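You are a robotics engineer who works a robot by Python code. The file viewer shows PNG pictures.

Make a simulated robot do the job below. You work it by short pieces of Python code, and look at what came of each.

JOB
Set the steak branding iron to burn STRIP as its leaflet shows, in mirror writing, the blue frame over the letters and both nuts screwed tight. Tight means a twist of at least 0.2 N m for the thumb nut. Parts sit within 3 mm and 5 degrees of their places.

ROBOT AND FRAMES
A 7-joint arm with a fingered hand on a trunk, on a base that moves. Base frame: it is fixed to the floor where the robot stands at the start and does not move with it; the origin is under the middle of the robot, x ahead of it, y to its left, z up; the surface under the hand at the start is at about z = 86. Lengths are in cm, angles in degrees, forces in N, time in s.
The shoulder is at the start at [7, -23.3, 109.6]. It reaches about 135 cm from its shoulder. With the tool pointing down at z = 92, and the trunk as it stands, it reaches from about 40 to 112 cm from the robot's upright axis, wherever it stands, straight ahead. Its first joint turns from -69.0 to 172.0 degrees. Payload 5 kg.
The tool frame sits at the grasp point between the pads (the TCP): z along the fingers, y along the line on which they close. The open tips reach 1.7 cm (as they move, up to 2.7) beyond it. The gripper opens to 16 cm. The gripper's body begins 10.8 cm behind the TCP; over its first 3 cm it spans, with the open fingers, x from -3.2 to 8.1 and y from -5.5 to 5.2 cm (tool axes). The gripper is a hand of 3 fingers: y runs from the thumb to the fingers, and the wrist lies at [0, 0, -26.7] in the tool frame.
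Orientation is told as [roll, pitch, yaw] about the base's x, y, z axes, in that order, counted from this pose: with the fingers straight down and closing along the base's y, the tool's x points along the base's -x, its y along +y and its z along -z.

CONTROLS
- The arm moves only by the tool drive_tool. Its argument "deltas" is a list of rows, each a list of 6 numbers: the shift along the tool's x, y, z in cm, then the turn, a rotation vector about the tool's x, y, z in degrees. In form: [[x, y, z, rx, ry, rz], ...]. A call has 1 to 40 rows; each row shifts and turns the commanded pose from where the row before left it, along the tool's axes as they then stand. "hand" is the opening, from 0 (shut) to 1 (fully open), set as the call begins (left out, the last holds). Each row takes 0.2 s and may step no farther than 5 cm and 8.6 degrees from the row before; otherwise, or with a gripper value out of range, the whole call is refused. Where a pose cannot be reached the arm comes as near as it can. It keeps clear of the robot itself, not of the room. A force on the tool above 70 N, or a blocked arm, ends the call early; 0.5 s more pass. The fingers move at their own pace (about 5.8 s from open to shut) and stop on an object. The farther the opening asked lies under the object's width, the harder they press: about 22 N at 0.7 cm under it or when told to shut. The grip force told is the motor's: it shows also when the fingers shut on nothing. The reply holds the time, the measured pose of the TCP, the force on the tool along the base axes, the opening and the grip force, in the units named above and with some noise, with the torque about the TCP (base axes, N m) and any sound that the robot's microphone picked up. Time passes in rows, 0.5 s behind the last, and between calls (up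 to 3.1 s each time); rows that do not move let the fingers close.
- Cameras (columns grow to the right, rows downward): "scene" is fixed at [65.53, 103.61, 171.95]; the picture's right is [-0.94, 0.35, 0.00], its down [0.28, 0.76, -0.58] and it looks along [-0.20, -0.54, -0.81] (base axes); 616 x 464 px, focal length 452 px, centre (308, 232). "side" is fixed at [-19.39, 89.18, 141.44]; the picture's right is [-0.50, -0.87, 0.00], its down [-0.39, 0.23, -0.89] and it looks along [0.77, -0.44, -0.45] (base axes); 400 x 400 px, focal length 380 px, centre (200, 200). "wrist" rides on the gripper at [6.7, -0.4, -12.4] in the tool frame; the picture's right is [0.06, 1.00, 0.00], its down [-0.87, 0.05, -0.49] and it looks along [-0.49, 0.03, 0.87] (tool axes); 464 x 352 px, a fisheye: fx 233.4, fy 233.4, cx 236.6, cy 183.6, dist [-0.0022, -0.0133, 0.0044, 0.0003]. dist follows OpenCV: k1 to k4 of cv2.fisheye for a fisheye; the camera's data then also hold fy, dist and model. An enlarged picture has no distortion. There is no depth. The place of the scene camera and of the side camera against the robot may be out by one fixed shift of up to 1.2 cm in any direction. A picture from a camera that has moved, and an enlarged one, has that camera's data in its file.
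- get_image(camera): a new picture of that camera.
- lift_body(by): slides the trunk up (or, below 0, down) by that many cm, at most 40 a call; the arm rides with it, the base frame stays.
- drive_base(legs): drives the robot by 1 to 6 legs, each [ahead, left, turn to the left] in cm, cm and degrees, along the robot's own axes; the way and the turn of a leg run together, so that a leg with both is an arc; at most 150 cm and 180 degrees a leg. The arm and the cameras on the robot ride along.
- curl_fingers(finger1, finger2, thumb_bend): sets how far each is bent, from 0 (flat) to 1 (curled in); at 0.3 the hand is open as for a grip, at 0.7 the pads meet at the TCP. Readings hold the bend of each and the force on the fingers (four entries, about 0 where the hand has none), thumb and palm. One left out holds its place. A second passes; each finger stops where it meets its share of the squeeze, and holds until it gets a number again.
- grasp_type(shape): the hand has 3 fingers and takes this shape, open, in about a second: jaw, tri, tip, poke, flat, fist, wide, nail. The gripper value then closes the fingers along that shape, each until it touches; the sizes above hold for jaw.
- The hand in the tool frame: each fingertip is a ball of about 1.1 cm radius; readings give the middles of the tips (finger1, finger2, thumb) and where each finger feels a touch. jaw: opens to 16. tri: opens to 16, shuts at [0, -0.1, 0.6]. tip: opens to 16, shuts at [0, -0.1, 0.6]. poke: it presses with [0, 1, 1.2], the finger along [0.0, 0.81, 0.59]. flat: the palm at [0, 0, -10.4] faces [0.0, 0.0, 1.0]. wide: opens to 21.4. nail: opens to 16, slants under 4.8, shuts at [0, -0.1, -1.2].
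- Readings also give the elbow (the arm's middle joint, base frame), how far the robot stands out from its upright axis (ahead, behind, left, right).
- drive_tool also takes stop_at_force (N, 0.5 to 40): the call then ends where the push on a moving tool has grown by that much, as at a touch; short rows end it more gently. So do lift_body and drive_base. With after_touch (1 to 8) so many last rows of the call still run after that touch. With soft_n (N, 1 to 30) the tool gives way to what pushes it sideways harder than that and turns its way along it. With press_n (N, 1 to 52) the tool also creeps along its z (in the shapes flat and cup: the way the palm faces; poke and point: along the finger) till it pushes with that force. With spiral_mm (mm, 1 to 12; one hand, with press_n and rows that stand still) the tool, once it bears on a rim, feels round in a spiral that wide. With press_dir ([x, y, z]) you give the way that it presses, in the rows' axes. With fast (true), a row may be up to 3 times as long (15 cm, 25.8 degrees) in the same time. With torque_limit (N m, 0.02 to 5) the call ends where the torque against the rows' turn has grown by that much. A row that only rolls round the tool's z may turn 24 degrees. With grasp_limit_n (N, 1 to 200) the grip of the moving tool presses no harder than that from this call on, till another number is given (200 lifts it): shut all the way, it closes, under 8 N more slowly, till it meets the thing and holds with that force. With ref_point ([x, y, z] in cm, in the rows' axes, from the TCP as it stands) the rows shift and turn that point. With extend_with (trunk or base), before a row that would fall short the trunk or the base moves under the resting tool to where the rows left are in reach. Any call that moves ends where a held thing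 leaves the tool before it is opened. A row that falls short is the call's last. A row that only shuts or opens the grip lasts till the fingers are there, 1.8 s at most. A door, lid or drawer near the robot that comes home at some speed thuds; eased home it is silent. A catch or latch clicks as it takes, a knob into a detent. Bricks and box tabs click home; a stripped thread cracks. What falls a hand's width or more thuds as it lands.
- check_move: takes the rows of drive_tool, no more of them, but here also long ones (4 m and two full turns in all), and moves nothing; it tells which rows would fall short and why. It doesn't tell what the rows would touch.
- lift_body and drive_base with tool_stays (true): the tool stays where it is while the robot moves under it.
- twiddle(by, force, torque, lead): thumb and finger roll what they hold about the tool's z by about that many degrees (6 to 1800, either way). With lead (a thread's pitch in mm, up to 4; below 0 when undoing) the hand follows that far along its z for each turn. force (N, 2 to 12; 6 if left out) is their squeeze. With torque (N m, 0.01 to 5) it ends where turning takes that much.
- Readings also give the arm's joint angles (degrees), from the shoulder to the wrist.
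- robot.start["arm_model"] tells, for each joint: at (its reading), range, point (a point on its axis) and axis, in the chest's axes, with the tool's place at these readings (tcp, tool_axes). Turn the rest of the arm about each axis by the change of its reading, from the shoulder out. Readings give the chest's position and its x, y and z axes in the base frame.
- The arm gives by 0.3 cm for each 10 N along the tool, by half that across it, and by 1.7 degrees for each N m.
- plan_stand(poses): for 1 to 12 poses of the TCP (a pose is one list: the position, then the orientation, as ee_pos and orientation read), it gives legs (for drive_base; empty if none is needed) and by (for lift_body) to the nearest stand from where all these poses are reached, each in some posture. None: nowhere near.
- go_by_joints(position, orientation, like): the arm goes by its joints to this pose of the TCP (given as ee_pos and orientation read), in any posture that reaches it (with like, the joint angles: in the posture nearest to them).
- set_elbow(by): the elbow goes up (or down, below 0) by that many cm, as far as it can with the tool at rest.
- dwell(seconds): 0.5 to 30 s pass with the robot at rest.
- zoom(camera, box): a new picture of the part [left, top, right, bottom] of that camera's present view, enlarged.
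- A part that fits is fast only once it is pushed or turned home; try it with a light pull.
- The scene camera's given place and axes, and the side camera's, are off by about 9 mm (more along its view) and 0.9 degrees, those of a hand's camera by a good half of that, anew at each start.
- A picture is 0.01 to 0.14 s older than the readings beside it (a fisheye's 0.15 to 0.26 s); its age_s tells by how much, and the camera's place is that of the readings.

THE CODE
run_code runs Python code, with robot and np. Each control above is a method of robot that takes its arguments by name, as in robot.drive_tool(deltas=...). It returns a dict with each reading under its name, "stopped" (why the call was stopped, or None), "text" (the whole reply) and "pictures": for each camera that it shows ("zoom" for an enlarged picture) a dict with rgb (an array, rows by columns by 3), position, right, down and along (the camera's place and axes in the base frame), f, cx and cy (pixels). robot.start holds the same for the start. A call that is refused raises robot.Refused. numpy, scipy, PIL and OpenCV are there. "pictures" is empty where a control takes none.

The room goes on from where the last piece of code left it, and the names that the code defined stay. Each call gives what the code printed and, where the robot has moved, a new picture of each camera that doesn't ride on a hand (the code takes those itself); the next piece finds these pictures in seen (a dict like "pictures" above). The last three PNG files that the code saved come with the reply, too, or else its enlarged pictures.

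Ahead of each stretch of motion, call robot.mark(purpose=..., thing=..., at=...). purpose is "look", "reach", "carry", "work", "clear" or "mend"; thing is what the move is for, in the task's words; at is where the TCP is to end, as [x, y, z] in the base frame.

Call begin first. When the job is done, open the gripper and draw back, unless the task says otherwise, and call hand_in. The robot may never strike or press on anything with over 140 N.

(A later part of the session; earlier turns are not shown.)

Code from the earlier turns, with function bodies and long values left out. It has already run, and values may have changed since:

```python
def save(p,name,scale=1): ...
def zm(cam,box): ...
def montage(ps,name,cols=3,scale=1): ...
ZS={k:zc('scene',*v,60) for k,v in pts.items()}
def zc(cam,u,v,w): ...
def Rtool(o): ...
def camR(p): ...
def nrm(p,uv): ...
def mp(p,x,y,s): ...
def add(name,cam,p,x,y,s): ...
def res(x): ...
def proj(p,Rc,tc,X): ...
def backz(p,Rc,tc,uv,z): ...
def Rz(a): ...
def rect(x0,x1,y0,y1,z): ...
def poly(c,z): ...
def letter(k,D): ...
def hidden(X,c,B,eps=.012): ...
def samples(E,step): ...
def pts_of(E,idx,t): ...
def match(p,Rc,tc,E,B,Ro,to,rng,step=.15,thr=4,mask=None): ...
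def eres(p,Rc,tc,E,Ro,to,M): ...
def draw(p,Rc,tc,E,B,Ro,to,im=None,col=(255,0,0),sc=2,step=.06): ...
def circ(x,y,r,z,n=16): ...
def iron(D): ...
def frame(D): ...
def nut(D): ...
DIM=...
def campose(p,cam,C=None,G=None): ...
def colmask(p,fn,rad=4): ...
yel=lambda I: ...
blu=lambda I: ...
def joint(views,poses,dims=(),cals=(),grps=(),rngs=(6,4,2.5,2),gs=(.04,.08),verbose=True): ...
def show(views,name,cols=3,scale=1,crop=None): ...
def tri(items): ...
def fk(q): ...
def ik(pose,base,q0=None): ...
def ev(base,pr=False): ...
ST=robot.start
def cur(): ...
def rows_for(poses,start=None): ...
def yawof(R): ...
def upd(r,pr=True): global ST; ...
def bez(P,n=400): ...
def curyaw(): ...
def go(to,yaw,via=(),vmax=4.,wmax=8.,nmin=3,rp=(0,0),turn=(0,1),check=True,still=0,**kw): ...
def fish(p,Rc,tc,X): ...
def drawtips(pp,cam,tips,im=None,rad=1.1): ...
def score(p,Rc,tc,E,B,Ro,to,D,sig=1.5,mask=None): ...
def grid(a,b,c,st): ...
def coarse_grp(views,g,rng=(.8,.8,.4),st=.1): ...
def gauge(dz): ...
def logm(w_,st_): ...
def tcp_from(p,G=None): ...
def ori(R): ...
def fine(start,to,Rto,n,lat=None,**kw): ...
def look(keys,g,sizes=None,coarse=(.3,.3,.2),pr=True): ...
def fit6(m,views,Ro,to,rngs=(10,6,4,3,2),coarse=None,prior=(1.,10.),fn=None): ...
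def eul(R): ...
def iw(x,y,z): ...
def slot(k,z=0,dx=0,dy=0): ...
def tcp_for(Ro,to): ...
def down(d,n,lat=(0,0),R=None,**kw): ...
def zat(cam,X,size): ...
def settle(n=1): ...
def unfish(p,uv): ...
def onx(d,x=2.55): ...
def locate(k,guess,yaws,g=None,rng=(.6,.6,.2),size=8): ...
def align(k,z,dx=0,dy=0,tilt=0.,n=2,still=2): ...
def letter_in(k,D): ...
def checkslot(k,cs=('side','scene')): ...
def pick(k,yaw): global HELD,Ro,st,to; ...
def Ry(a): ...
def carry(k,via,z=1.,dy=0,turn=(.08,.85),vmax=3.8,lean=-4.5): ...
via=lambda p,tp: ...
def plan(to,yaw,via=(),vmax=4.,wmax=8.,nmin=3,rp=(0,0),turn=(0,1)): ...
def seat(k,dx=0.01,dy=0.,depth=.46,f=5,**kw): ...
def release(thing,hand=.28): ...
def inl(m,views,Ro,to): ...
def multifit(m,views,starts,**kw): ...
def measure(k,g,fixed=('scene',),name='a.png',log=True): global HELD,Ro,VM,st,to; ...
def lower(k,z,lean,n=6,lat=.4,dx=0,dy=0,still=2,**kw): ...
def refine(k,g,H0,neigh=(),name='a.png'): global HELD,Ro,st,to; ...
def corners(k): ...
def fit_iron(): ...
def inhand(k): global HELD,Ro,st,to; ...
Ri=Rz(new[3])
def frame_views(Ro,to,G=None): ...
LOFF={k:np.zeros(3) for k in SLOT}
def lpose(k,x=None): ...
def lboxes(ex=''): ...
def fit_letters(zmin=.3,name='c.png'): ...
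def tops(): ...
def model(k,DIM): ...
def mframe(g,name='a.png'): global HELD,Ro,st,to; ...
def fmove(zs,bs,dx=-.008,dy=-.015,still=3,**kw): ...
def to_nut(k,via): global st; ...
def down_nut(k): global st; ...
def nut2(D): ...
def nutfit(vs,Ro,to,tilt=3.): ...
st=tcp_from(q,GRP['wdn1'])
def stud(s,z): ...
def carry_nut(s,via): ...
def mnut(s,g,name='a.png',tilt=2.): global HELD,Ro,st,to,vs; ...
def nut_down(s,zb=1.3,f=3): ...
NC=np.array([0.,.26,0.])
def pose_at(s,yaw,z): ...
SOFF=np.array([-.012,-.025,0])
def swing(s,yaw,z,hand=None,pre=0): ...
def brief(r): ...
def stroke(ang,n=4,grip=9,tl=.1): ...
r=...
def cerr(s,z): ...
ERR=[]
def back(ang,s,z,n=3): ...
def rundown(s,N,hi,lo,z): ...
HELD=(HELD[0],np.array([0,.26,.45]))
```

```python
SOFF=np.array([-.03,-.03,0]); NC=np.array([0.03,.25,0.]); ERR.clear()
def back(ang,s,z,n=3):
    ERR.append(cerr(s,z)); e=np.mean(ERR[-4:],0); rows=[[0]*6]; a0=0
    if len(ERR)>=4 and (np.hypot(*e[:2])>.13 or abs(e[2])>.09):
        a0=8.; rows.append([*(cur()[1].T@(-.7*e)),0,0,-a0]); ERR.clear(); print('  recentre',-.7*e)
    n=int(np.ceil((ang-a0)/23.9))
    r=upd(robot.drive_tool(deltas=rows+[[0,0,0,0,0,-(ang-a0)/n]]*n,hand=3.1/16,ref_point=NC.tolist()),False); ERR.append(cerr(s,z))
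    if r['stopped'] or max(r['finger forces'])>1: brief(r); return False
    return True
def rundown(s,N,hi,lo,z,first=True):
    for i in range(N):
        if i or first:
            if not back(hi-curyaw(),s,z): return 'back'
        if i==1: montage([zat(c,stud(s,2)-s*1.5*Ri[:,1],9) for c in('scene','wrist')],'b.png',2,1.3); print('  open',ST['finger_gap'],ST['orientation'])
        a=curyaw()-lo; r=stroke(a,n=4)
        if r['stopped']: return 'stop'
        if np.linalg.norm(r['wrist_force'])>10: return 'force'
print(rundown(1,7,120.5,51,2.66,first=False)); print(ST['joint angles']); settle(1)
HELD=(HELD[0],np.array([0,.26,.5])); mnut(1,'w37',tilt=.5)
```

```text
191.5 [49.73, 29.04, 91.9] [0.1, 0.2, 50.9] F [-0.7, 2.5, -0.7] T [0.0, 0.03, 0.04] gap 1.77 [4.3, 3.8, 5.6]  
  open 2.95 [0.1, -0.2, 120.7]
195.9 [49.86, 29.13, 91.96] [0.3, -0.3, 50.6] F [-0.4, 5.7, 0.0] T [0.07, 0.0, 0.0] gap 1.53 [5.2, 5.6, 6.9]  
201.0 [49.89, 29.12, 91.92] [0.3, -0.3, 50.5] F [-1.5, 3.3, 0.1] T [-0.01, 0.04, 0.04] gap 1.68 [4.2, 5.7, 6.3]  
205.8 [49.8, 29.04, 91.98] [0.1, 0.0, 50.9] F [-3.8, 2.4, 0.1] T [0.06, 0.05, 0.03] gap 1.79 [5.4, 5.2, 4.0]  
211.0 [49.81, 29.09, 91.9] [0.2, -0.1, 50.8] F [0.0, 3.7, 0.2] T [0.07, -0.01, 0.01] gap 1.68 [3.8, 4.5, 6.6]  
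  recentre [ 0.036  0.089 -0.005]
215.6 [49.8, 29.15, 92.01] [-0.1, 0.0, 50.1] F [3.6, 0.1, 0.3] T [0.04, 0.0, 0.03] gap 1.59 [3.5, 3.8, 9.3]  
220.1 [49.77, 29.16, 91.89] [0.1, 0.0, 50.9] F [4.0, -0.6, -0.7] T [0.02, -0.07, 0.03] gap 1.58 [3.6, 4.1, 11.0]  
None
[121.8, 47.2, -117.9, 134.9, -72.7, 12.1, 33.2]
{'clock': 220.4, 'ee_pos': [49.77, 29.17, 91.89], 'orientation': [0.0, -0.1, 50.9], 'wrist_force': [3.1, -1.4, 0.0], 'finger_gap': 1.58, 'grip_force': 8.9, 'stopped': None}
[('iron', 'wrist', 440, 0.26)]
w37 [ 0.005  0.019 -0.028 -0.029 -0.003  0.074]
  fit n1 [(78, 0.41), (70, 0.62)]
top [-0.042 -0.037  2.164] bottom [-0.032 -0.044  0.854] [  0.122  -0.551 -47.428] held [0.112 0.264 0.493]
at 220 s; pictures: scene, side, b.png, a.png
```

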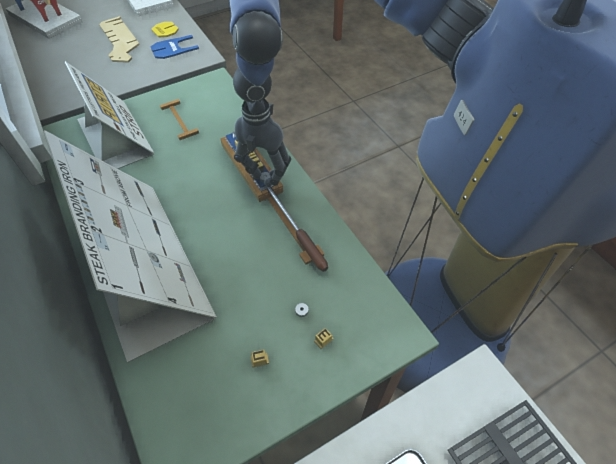

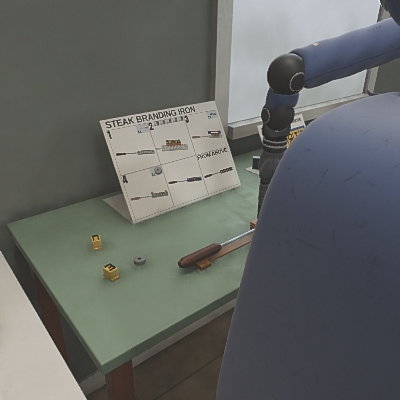

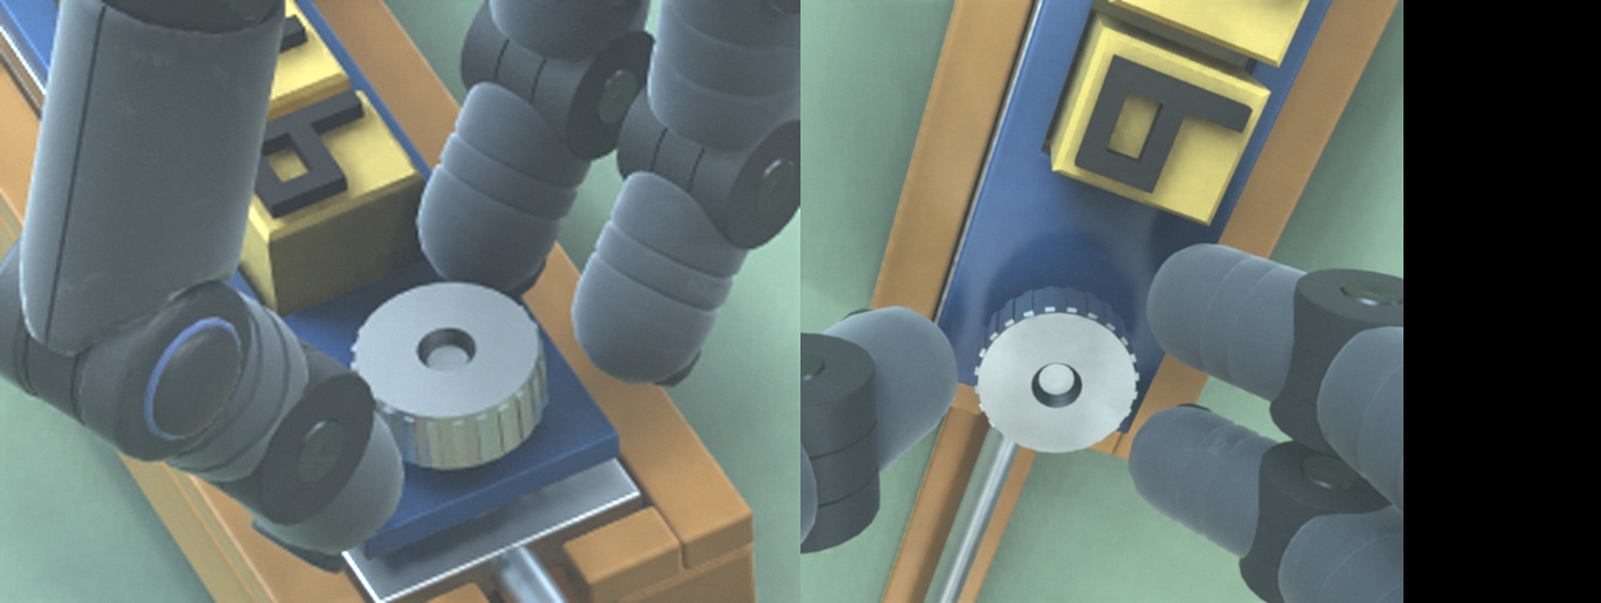

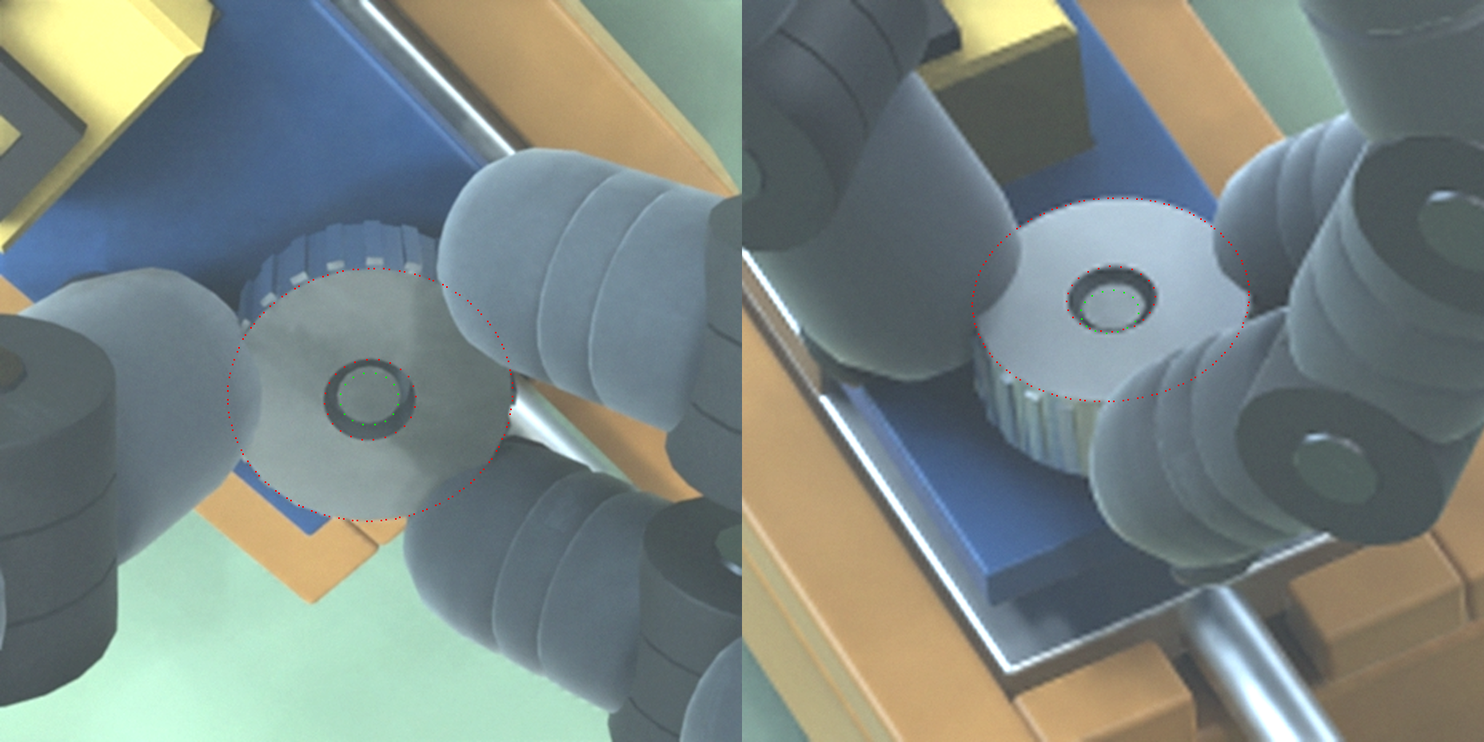

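```python
print(rundown(1,14,120.5,51,2.55)); print(ST['joint angles']); settle(1); brief(ST)
HELD=(HELD[0],np.array([0,.26,.65])); mnut(1,'w38',tilt=.5)
```

```text
225.1 [49.73, 29.15, 91.92] [0.3, 0.0, 50.5] F [2.0, 1.2, -1.1] T [0.03, 0.04, -0.01] gap 1.79 [3.1, 3.4, 8.3]  
  open 3.01 [0.2, -0.2, 121.0]
229.5 [49.91, 29.14, 91.98] [0.1, -0.3, 50.7] F [3.2, 0.8, 0.9] T [0.03, 0.01, 0.0] gap 1.49 [3.9, 4.5, 9.8]  
  recentre [-0.027  0.014 -0.073]
234.2 [49.98, 29.39, 91.94] [-0.2, -0.7, 64.1] F [3.8, 6.5, 0.2] T [0.06, 0.02, -0.06] gap 1.45 [4.5, 5.5, 7.3] stopped in row 5: the torque grew by the amount asked; the commanded pose is now the measured one 
stop
[122.2, 47.1, -118.5, 135.1, -71.8, 11.7, 20.3]
{'clock': 234.6, 'ee_pos': [49.98, 29.39, 91.93], 'orientation': [-0.1, -0.4, 63.9], 'wrist_force': [4.0, 6.0, 1.1], 'finger_gap': 1.46, 'grip_force': 8.8, 'stopped': None}
234.6 [49.98, 29.39, 91.93] [-0.1, -0.4, 63.9] F [4.0, 6.0, 1.1] T [0.01, -0.02, -0.02] gap 1.46 [4.8, 5.5, 8.5]  
[('iron', 'wrist', 359, 0.25)]
w38 [ 0.183  0.119  0.017  0.014 -0.02   0.026]
  fit n1 [(79, 0.24), (27, 0.75)]
top [ 0.066 -0.025  2.024] bottom [ 0.077 -0.028  0.714] [  0.156  -0.478 -34.369] held [0.395 0.319 0.624]
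at 235 s; pictures: scene, side, b.png, a.png
```

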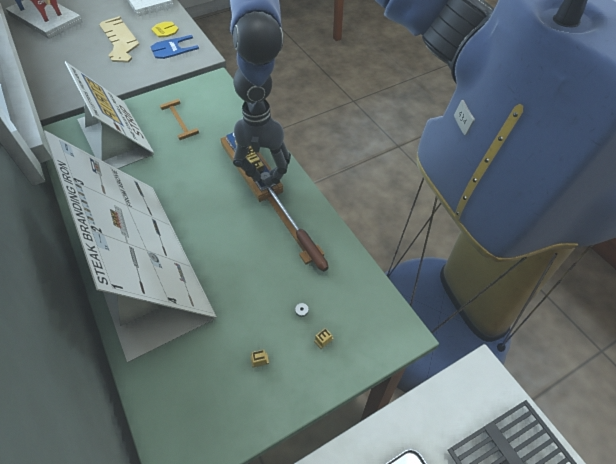

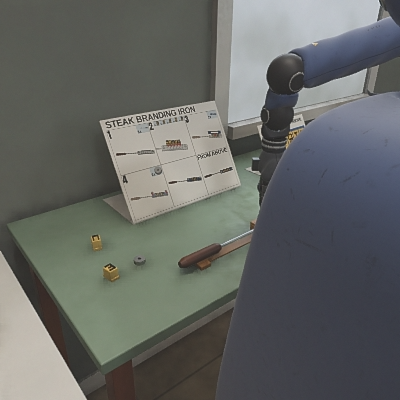

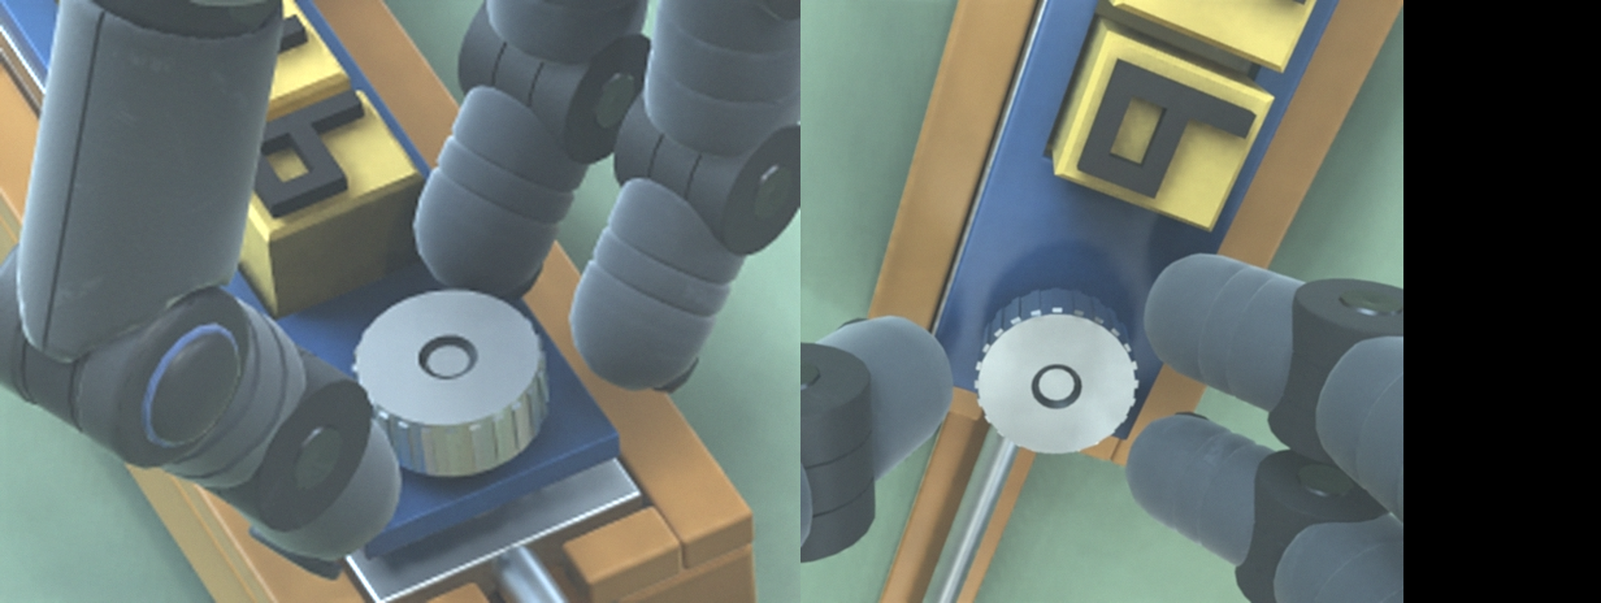

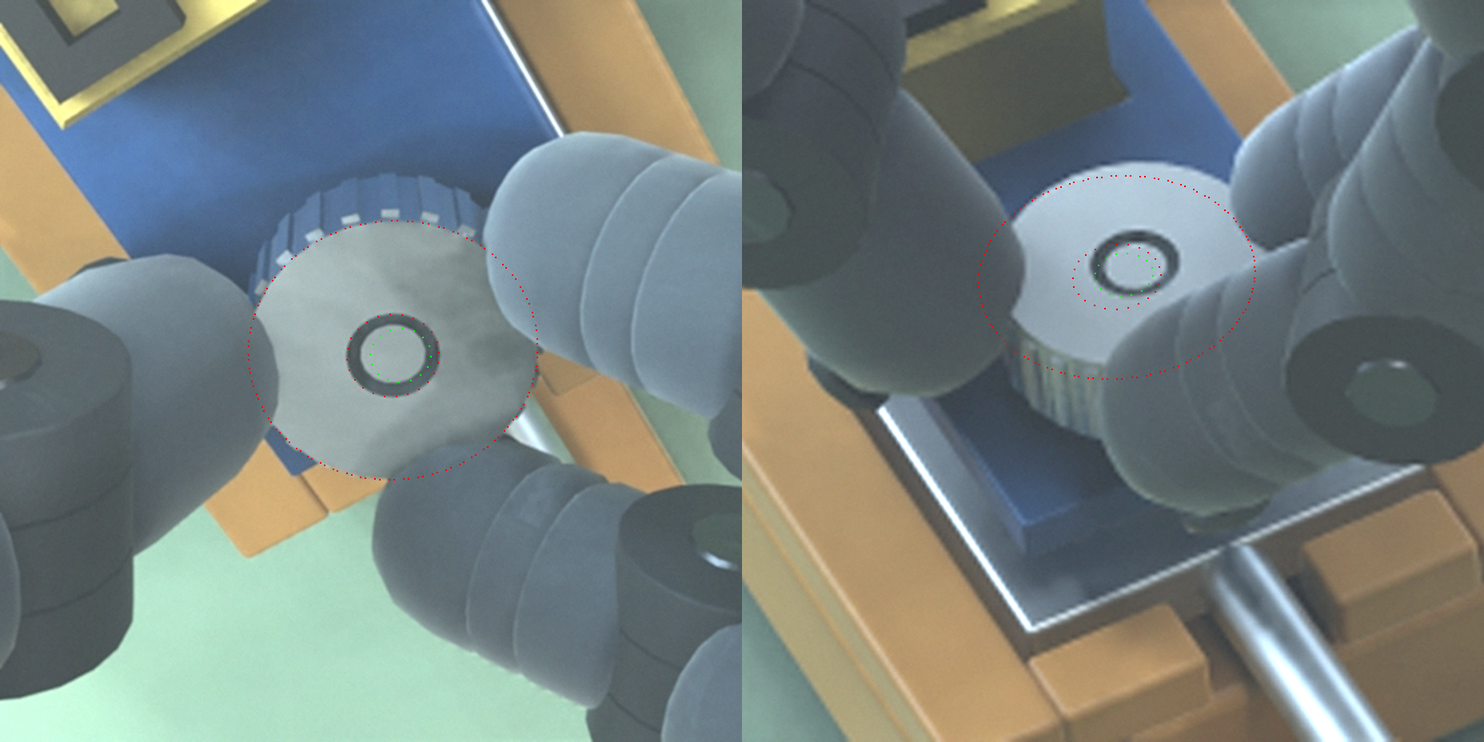

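```python
NC=np.array([0.02,.25,0.]); ERR.clear()
print(cerr(1,2.55), st[0]+st[1]@NC-stud(1,2.55)-Ri@SOFF)
st=((st[0]+cur()[0])/2,st[1])
swing(1,120.5,2.56,hand=3.1/16,pre=1); settle(1)
HELD=(HELD[0],np.array([0,.26,.5])); mnut(1,'w39',tilt=.5); print(cerr(1,2.55))
```

```text
[0.184 0.201 0.088] [0.315 0.324 0.101]
{'clock': 238.4, 'ee_pos': [49.47, 29.36, 91.76], 'orientation': [0.2, 0.0, 120.9], 'wrist_force': [-2.9, 0.2, 0.7], 'finger_gap': 3.13, 'grip_force': 0.1, 'stopped': None}
{'clock': 239.1, 'ee_pos': [49.42, 29.32, 91.73], 'orientation': [0.4, -0.1, 120.8], 'wrist_force': [-5.5, -1.1, -0.5], 'finger_gap': 3.14, 'grip_force': 0.1, 'stopped': None}
[('iron', 'wrist', 329, 0.27)]
w39 [ 0.076  0.094  0.039  0.01  -0.005  0.027]
  fit n1 [(30, 1.06), (92, 0.2)]
top [-0.146 -0.048  2.077] bottom [-0.145 -0.047  0.767] [ 0.038 -0.035 22.433] held [0.099 0.094 0.423]
[-0.347 -0.106 -0.109]
at 239 s; pictures: scene, side, a.png
```

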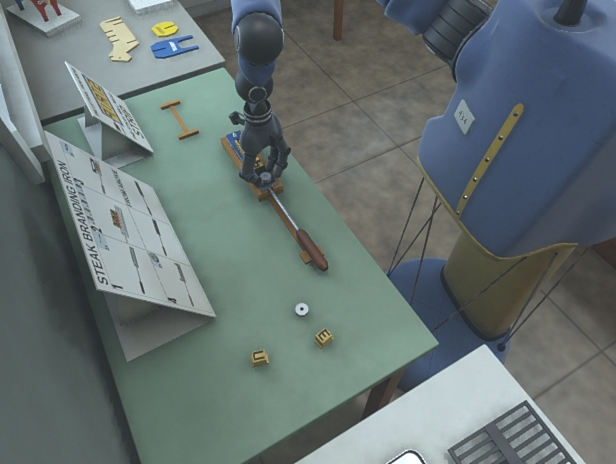

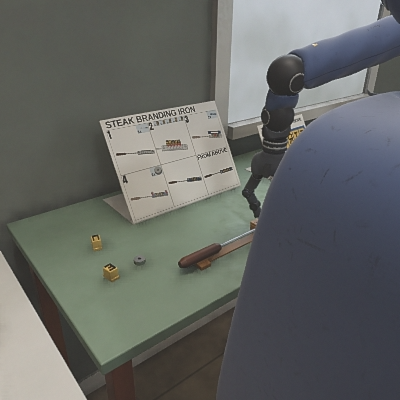

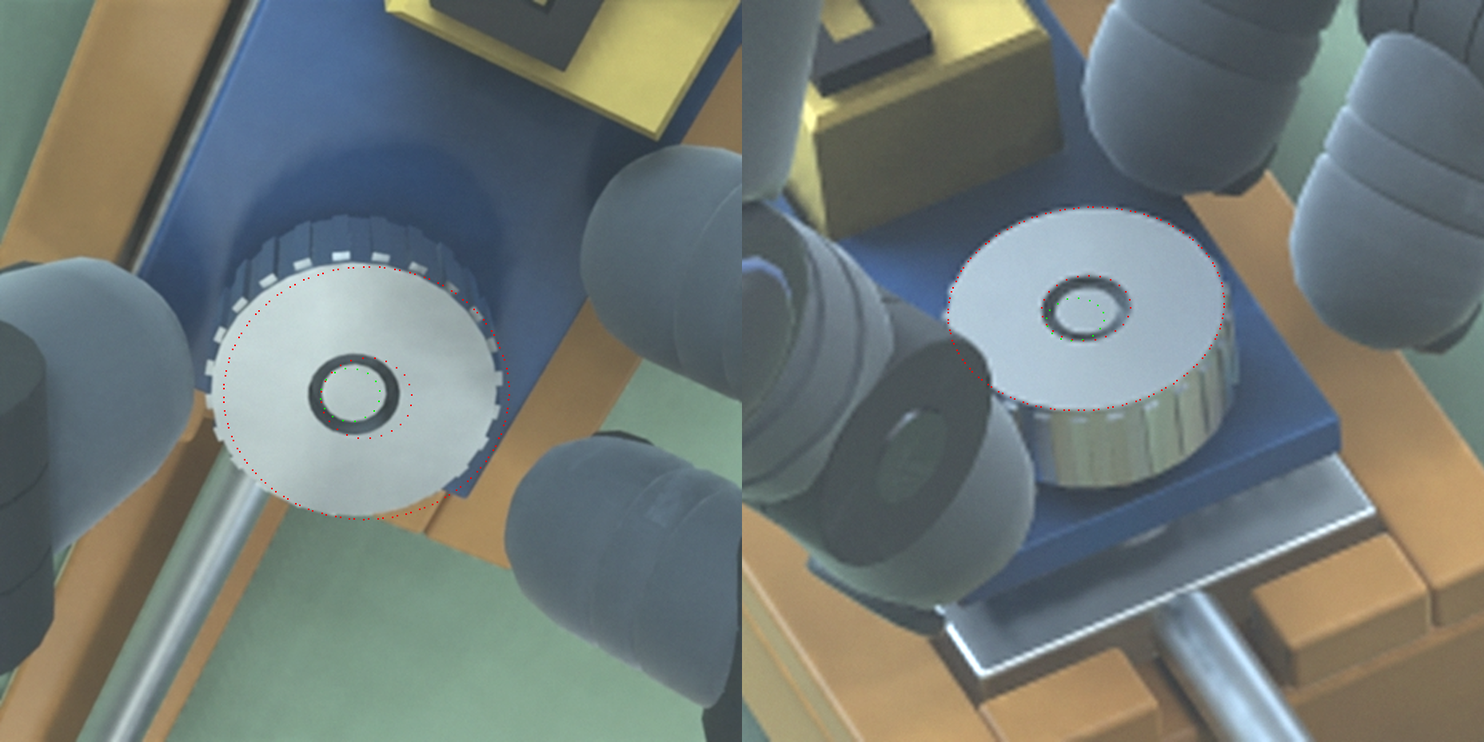

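```python
print(ST['text'])
q=zat('scene',stud(1,0)+2*Ri[:,1],12)
old=ZS['iron']; cp=campose(old,'scene')
W=[backz(old,*cp,mp(old,*uv,1.4),86.03) for uv in[(487,613),(677,538)]]
im=draw(q,*campose(q,'scene'),*model('iron',DIM),Ri,iw(0,0,0)); im=draw(q,*campose(q,'scene'),np.array([W,(W[0],W[0]+[0,0,2.6]),(W[1],W[1]+[0,0,2.6])]),[],np.eye(3),np.zeros(3),im,(0,0,255)); montage([im],'a.png',1,1)
```

```text
clock: 239.1
ee_pos: [49.42, 29.32, 91.73]
orientation: [0.4, -0.1, 120.8]
wrist_force: [-5.5, -1.1, -0.5]
mean force: [-4.64, -0.63, -0.53]
wrist_torque: [-0.03, 0.08, -0.18]
finger_gap: 3.14
grip_force: 0.1
shape: tip
bend: [0.6, 0.62, 0.63]
finger forces: [5.4, 0.0, 0.1, 0.0, 0.0, 0.0]
fingertips: [[1.46, 3.01, 0.61], [-1.6, 2.6, 0.5], [-0.07, -2.85, 0.54]]
touch: [[2.14, 2.94, 1.83], -, -]
joint angles: [122.6, 46.5, -119.4, 135.2, -71.7, 12.2, -36.2]
elbow: [37.09, -9.22, 140.7]
joints allow a turn about the tool's z of: [210.0, -130.0]
trunk travel left (down, up): [-58.9, 35.1]
robot x, y, heading: [-5.56, 52.64, -0.2]
stands out: [62.4, 28.0, 28.0, 71.8]
chest position: [-4.95, 52.03, 119.9]
chest axes: [[1.0, -0.0039, -0.0032], [0.0039, 1.0, 0.0043], [0.0032, -0.0043, 1.0]]
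at 239 s; pictures: a.png
```

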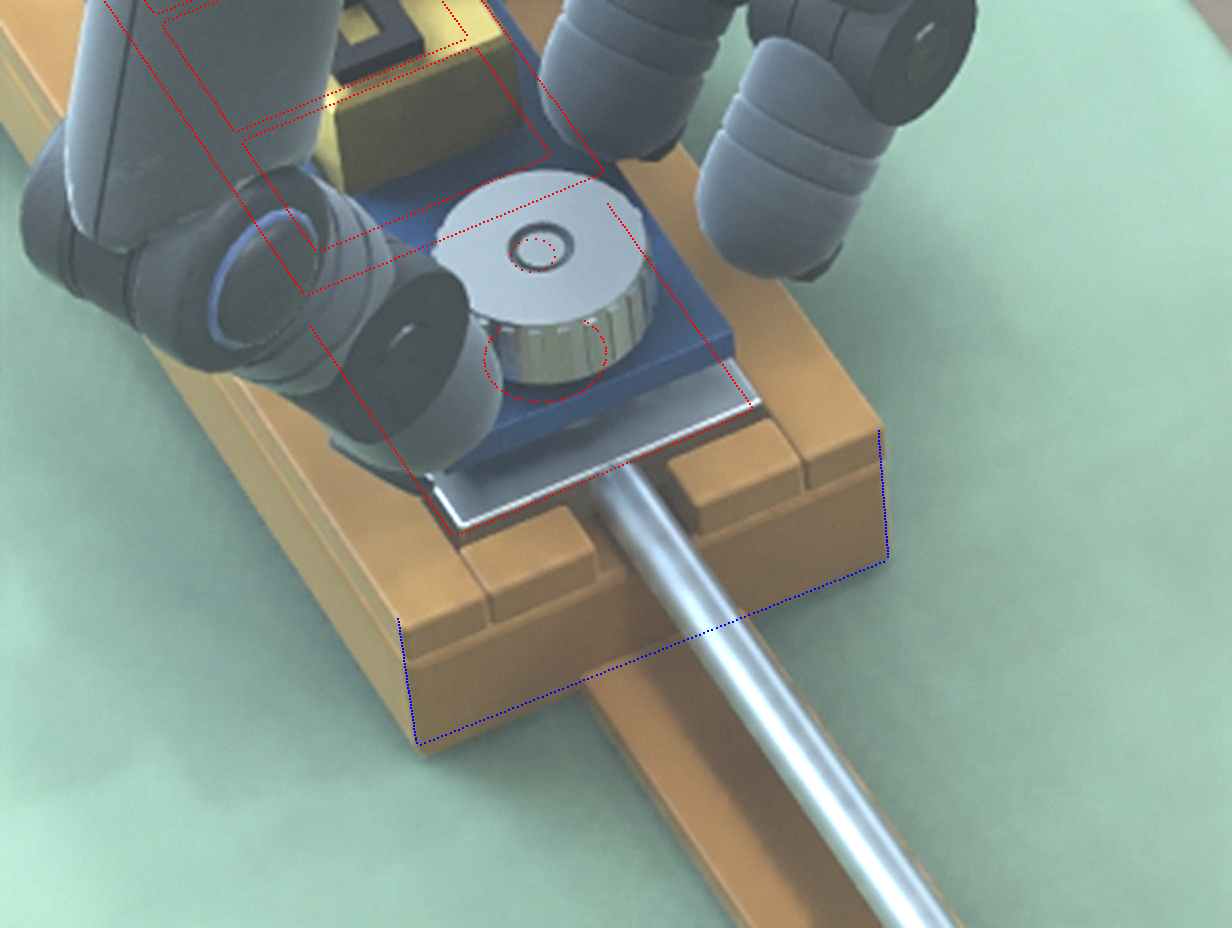

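```python
r=upd(robot.drive_tool(deltas=[[0,0,-.2,0,0,1.5],[.09,-.21,0,0,0,0]]),False); brief(r); print(r.get('touch'))
SOFF=np.array([-.08,-.03,0]); ERR.clear(); print(cerr(1,2.66))
def stroke(ang,n=4,grip=9,tl=.13):
    r=upd(robot.drive_tool(deltas=[[0]*6]+[[0,0,0,0,0,ang/n]]*n,hand=0,grasp_limit_n=grip,ref_point=NC.tolist(),torque_limit=tl),False); brief(r); return r
if max(r['finger forces'])<1:
    print(rundown(1,10,119.5,51,2.66,first=False)); settle(1); brief(ST)
HELD=(HELD[0],np.array([0,.26,.65])); mnut(1,'w40',tilt=.5)
```

```text
240.1 [49.95, 29.41, 92.04] [0.4, -0.1, 119.3] F [0.2, 0.2, -0.3] T [0.01, 0.02, 0.0] gap 3.01 [0.0, 0.0, 0.1]  
None
[ 0.229 -0.002  0.091]
242.4 [49.93, 29.1, 91.94] [0.2, 0.0, 51.1] F [2.9, 0.9, -0.1] T [0.01, -0.03, 0.0] gap 1.53 [3.7, 4.0, 9.1]  
  open 3.03 [0.5, 0.0, 119.4]
246.8 [49.79, 29.04, 91.97] [0.2, 0.1, 50.9] F [2.8, 1.0, -0.8] T [0.02, -0.07, 0.08] gap 1.59 [3.7, 4.1, 7.8]  
251.5 [49.73, 28.87, 91.95] [0.3, 0.4, 53.2] F [-0.1, -4.2, 1.3] T [-0.01, 0.03, 0.2] gap 1.54 [6.5, 7.2, 8.8] stopped in row 5: the torque grew by the amount asked; the commanded pose is now the measured one 
stop
{'clock': 251.8, 'ee_pos': [49.73, 28.87, 91.95], 'orientation': [0.3, 0.4, 53.2], 'wrist_force': [-0.4, -2.8, 1.3], 'finger_gap': 1.55, 'grip_force': 9.0, 'stopped': None}
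251.8 [49.73, 28.87, 91.95] [0.3, 0.4, 53.2] F [-0.4, -2.8, 1.3] T [-0.04, -0.02, 0.15] gap 1.55 [6.0, 7.2, 8.8]  
[('iron', 'wrist', 383, 0.44)]
w40 [-0.116  0.005  0.015 -0.009  0.017  0.037]
  fit n1 [(68, 0.66), (68, 0.62)]
top [-0.    -0.023  1.979] bottom [-0.004 -0.016  0.669] [  0.093   0.325 -45.187] held [-0.31   0.375  0.701]
at 252 s; pictures: scene, side, b.png, a.png
```

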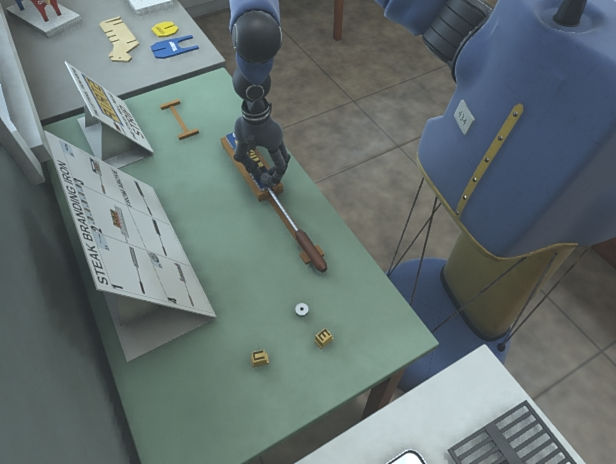

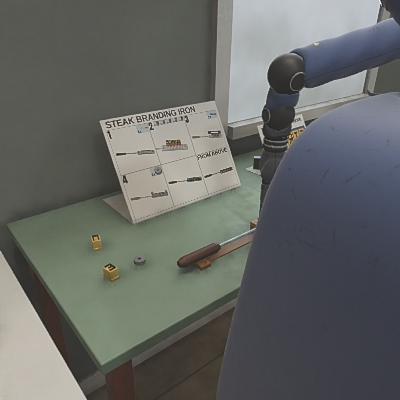

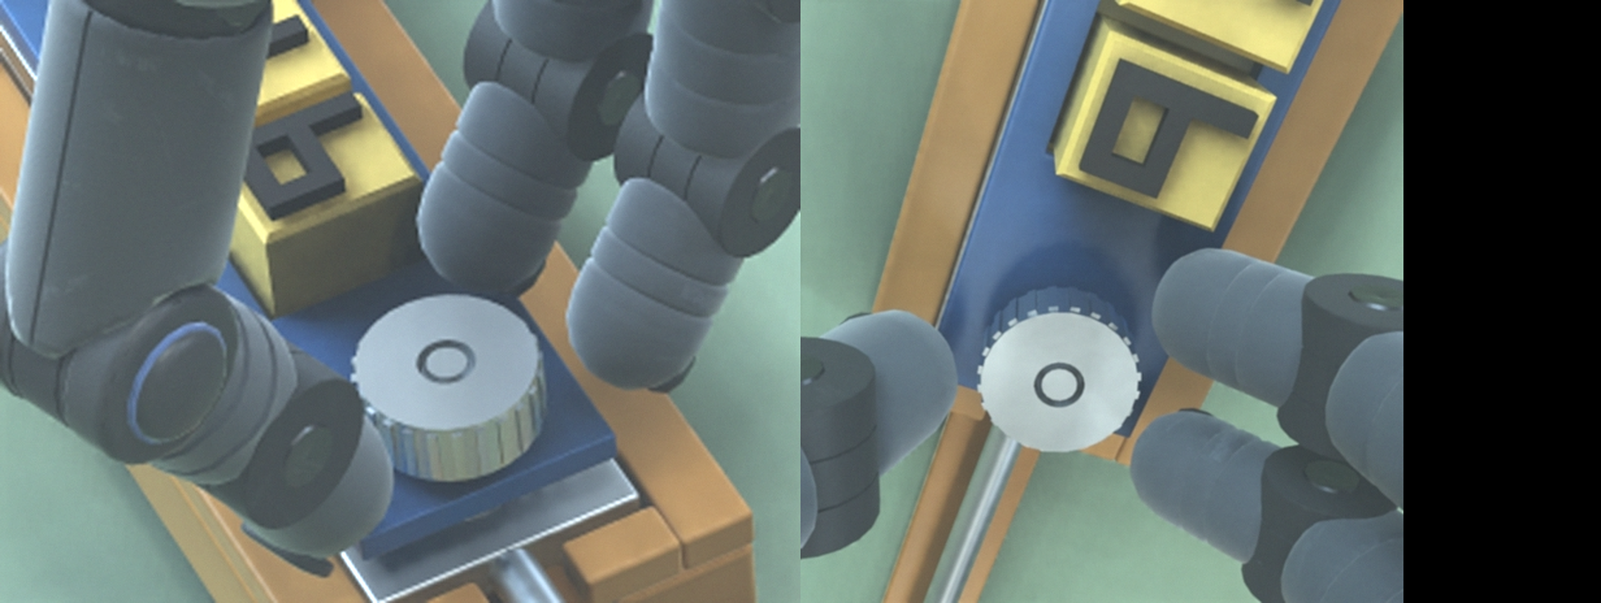

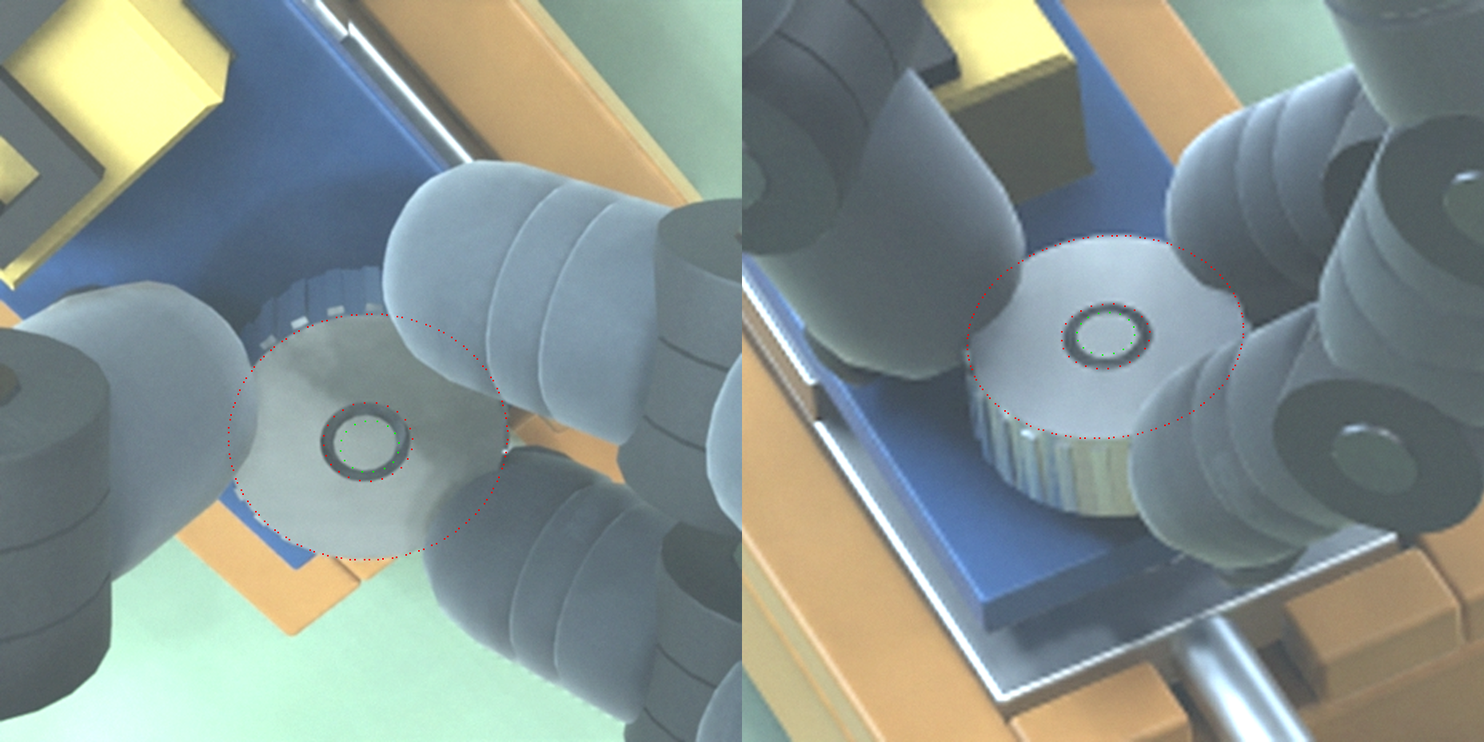

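```python
print(ST['text'])
c=iw(1.3+LOFF['P'][0],2*DIM['iron']['pitch']+1.063+LOFF['P'][1],2.1); print('P corner in tool',st[1].T@(c-st[0]))
montage([zat('wrist',c,4),zat('scene',stud(1,1),4.5)],'a.png',2,1.4)
```

```text
clock: 251.8
ee_pos: [49.73, 28.87, 91.95]
orientation: [0.3, 0.4, 53.2]
wrist_force: [-0.4, -2.8, 1.3]
mean force: [-0.37, -3.08, 1.65]
wrist_torque: [-0.04, -0.02, 0.15]
finger_gap: 1.55
grip_force: 9.0
shape: tip
bend: [0.69, 0.65, 0.66]
finger forces: [6.0, 7.2, 0.0, 0.0, 8.8, 0.0]
fingertips: [[1.48, 1.38, 0.49], [-1.48, 2.0, 0.69], [0.02, -2.0, 0.51]]
touch: [[0.76, 0.96, 0.55], [-1.14, 1.5, 0.7], [-0.03, -1.04, 0.58]]
joint angles: [121.6, 47.5, -117.7, 134.8, -73.2, 12.5, 30.6]
elbow: [36.98, -10.26, 139.75]
joints allow a turn about the tool's z of: [140.0, -200.0]
trunk travel left (down, up): [-58.9, 35.1]
robot x, y, heading: [-5.56, 52.64, -0.2]
stands out: [61.9, 28.0, 28.0, 72.4]
chest position: [-4.76, 52.08, 119.86]
chest axes: [[1.0, -0.0038, -0.0035], [0.0038, 1.0, 0.0045], [0.0035, -0.0045, 1.0]]
P corner in tool [ 1.128 -2.925  0.574]
at 252 s; pictures: a.png
```

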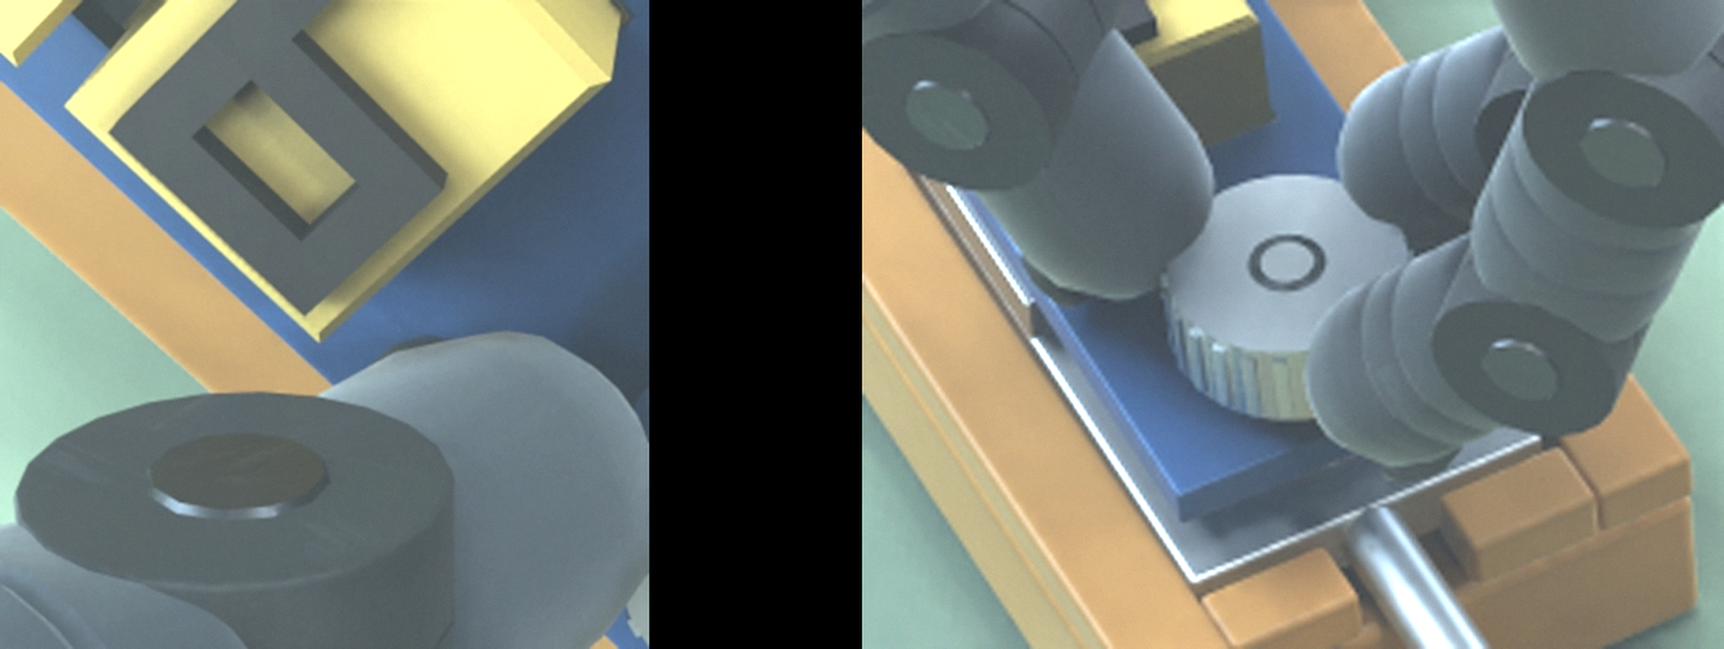

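```python
SOFF=np.array([-.02,-.03,0]); st=((st[0]+cur()[0])/2,st[1])
swing(1,115,2.68,hand=3.1/16,pre=1); settle(2)
HELD=(HELD[0],np.array([0,.26,.65])); mnut(1,'w41',tilt=.5); print(cerr(1,2.68),ST.get('touch'))
```

```text
{'clock': 255.0, 'ee_pos': [49.84, 29.47, 92.0], 'orientation': [0.0, -0.1, 114.8], 'wrist_force': [0.3, -0.2, -0.8], 'finger_gap': 3.07, 'grip_force': 0.0, 'stopped': None}
{'clock': 255.4, 'ee_pos': [49.84, 29.47, 91.99], 'orientation': [0.0, 0.0, 114.6], 'wrist_force': [0.3, 0.3, 1.0], 'finger_gap': 3.07, 'grip_force': 0.2, 'stopped': None}
[('iron', 'wrist', 328, 0.47)]
w41 [-0.113 -0.134 -0.032 -0.005  0.014  0.047]
  fit n1 [(95, 0.4), (95, 0.63)]
top [ 0.001 -0.023  1.988] bottom [-0.001 -0.023  0.678] [ 0.018  0.075 16.281] held [0.109 0.192 0.712]
[0.049 0.065 0.019] None
at 255 s; pictures: scene, side, a.png
```

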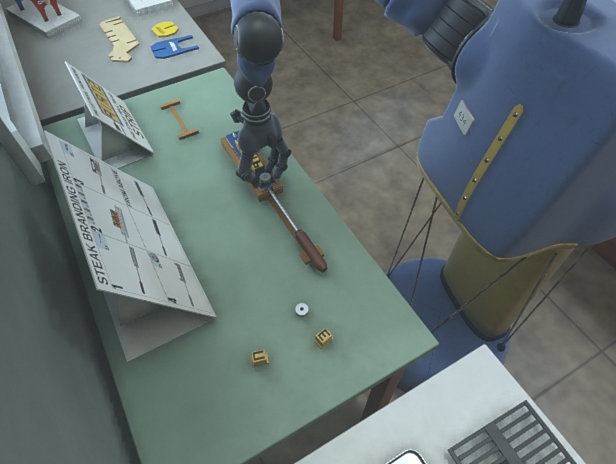

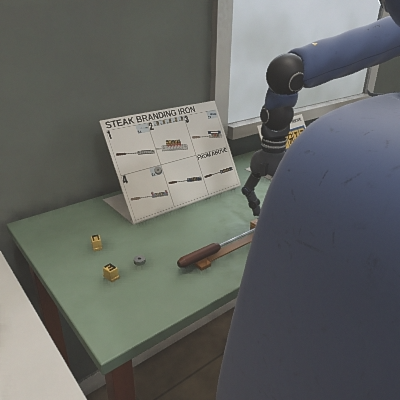

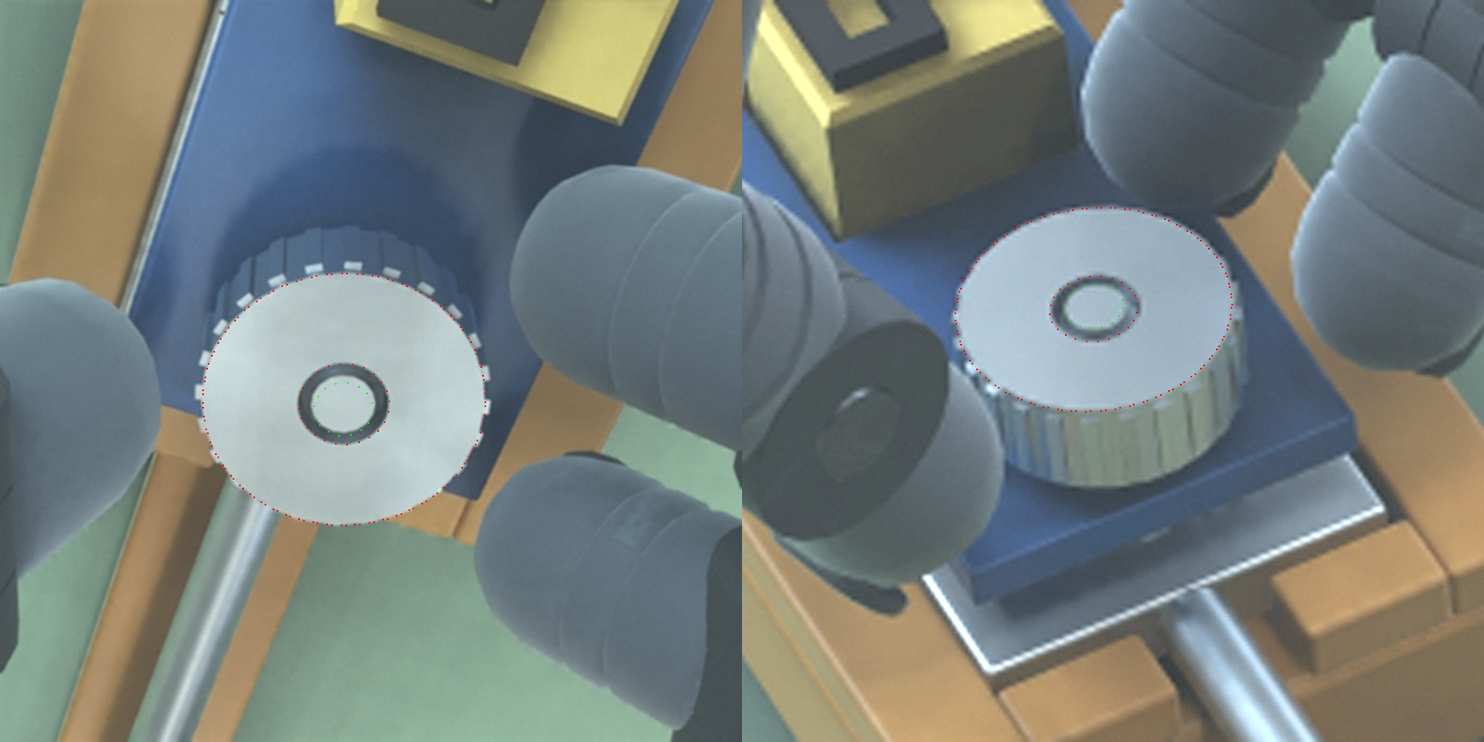

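```python
r=upd(robot.drive_tool(deltas=[[.07,-.04,.08,0,0,0]]),False)
def tighten(n=25,step=2.,tl=.32,grip=20):
    r=upd(robot.drive_tool(deltas=[[0]*6]*2,hand=0,grasp_limit_n=grip),False); brief(r); print(r['touch'],r['grip_force'])
    r=upd(robot.drive_tool(deltas=[[0,0,0,0,0,step]]*n,ref_point=NC.tolist(),torque_limit=tl),False); print(r['text'])
tighten()
montage([zat(c,stud(1,2),6) for c in('scene','wrist')],'a.png',2,1.3)
```

```text
257.3 [49.87, 29.5, 91.76] [0.0, -0.1, 114.7] F [0.8, 2.0, 0.8] T [-0.01, 0.0, 0.04] gap 1.64 [9.4, 7.9, 18.4]  
[[0.92, 1.26, 0.58], [-0.71, 1.38, 0.58], [0.17, -1.03, 0.54]] 19.9
clock: 265.6
ee_pos: [49.94, 29.08, 91.85]
orientation: [-0.1, -0.2, 65.2]
wrist_force: [2.6, -4.2, 1.8]
wrist_torque: [-0.01, -0.03, 0.2]
finger_gap: 1.57
grip_force: 19.9
shape: tip
bend: [0.68, 0.66, 0.66]
finger forces: [16.8, 11.7, 0.1, 0.0, 18.9, 0.0]
fingertips: [[1.5, 1.59, 0.51], [-1.49, 1.81, 0.61], [0.05, -1.92, 0.36]]
touch: [[0.89, 1.18, 0.48], [-0.91, 1.24, 0.64], [-0.15, -1.03, 0.69]]
joint angles: [121.5, 47.3, -117.5, 135.0, -73.0, 11.9, 19.0]
elbow: [36.76, -9.88, 139.93]
joints allow a turn about the tool's z of: [150.0, -190.0]
trunk travel left (down, up): [-58.9, 35.1]
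robot x, y, heading: [-5.56, 52.63, -0.2]
stands out: [62.6, 28.0, 28.0, 72.4]
chest position: [-4.7, 52.04, 119.86]
chest axes: [[1.0, -0.0039, -0.0038], [0.0039, 1.0, 0.0047], [0.0038, -0.0047, 1.0]]
at 266 s; pictures: scene, side, a.png
```

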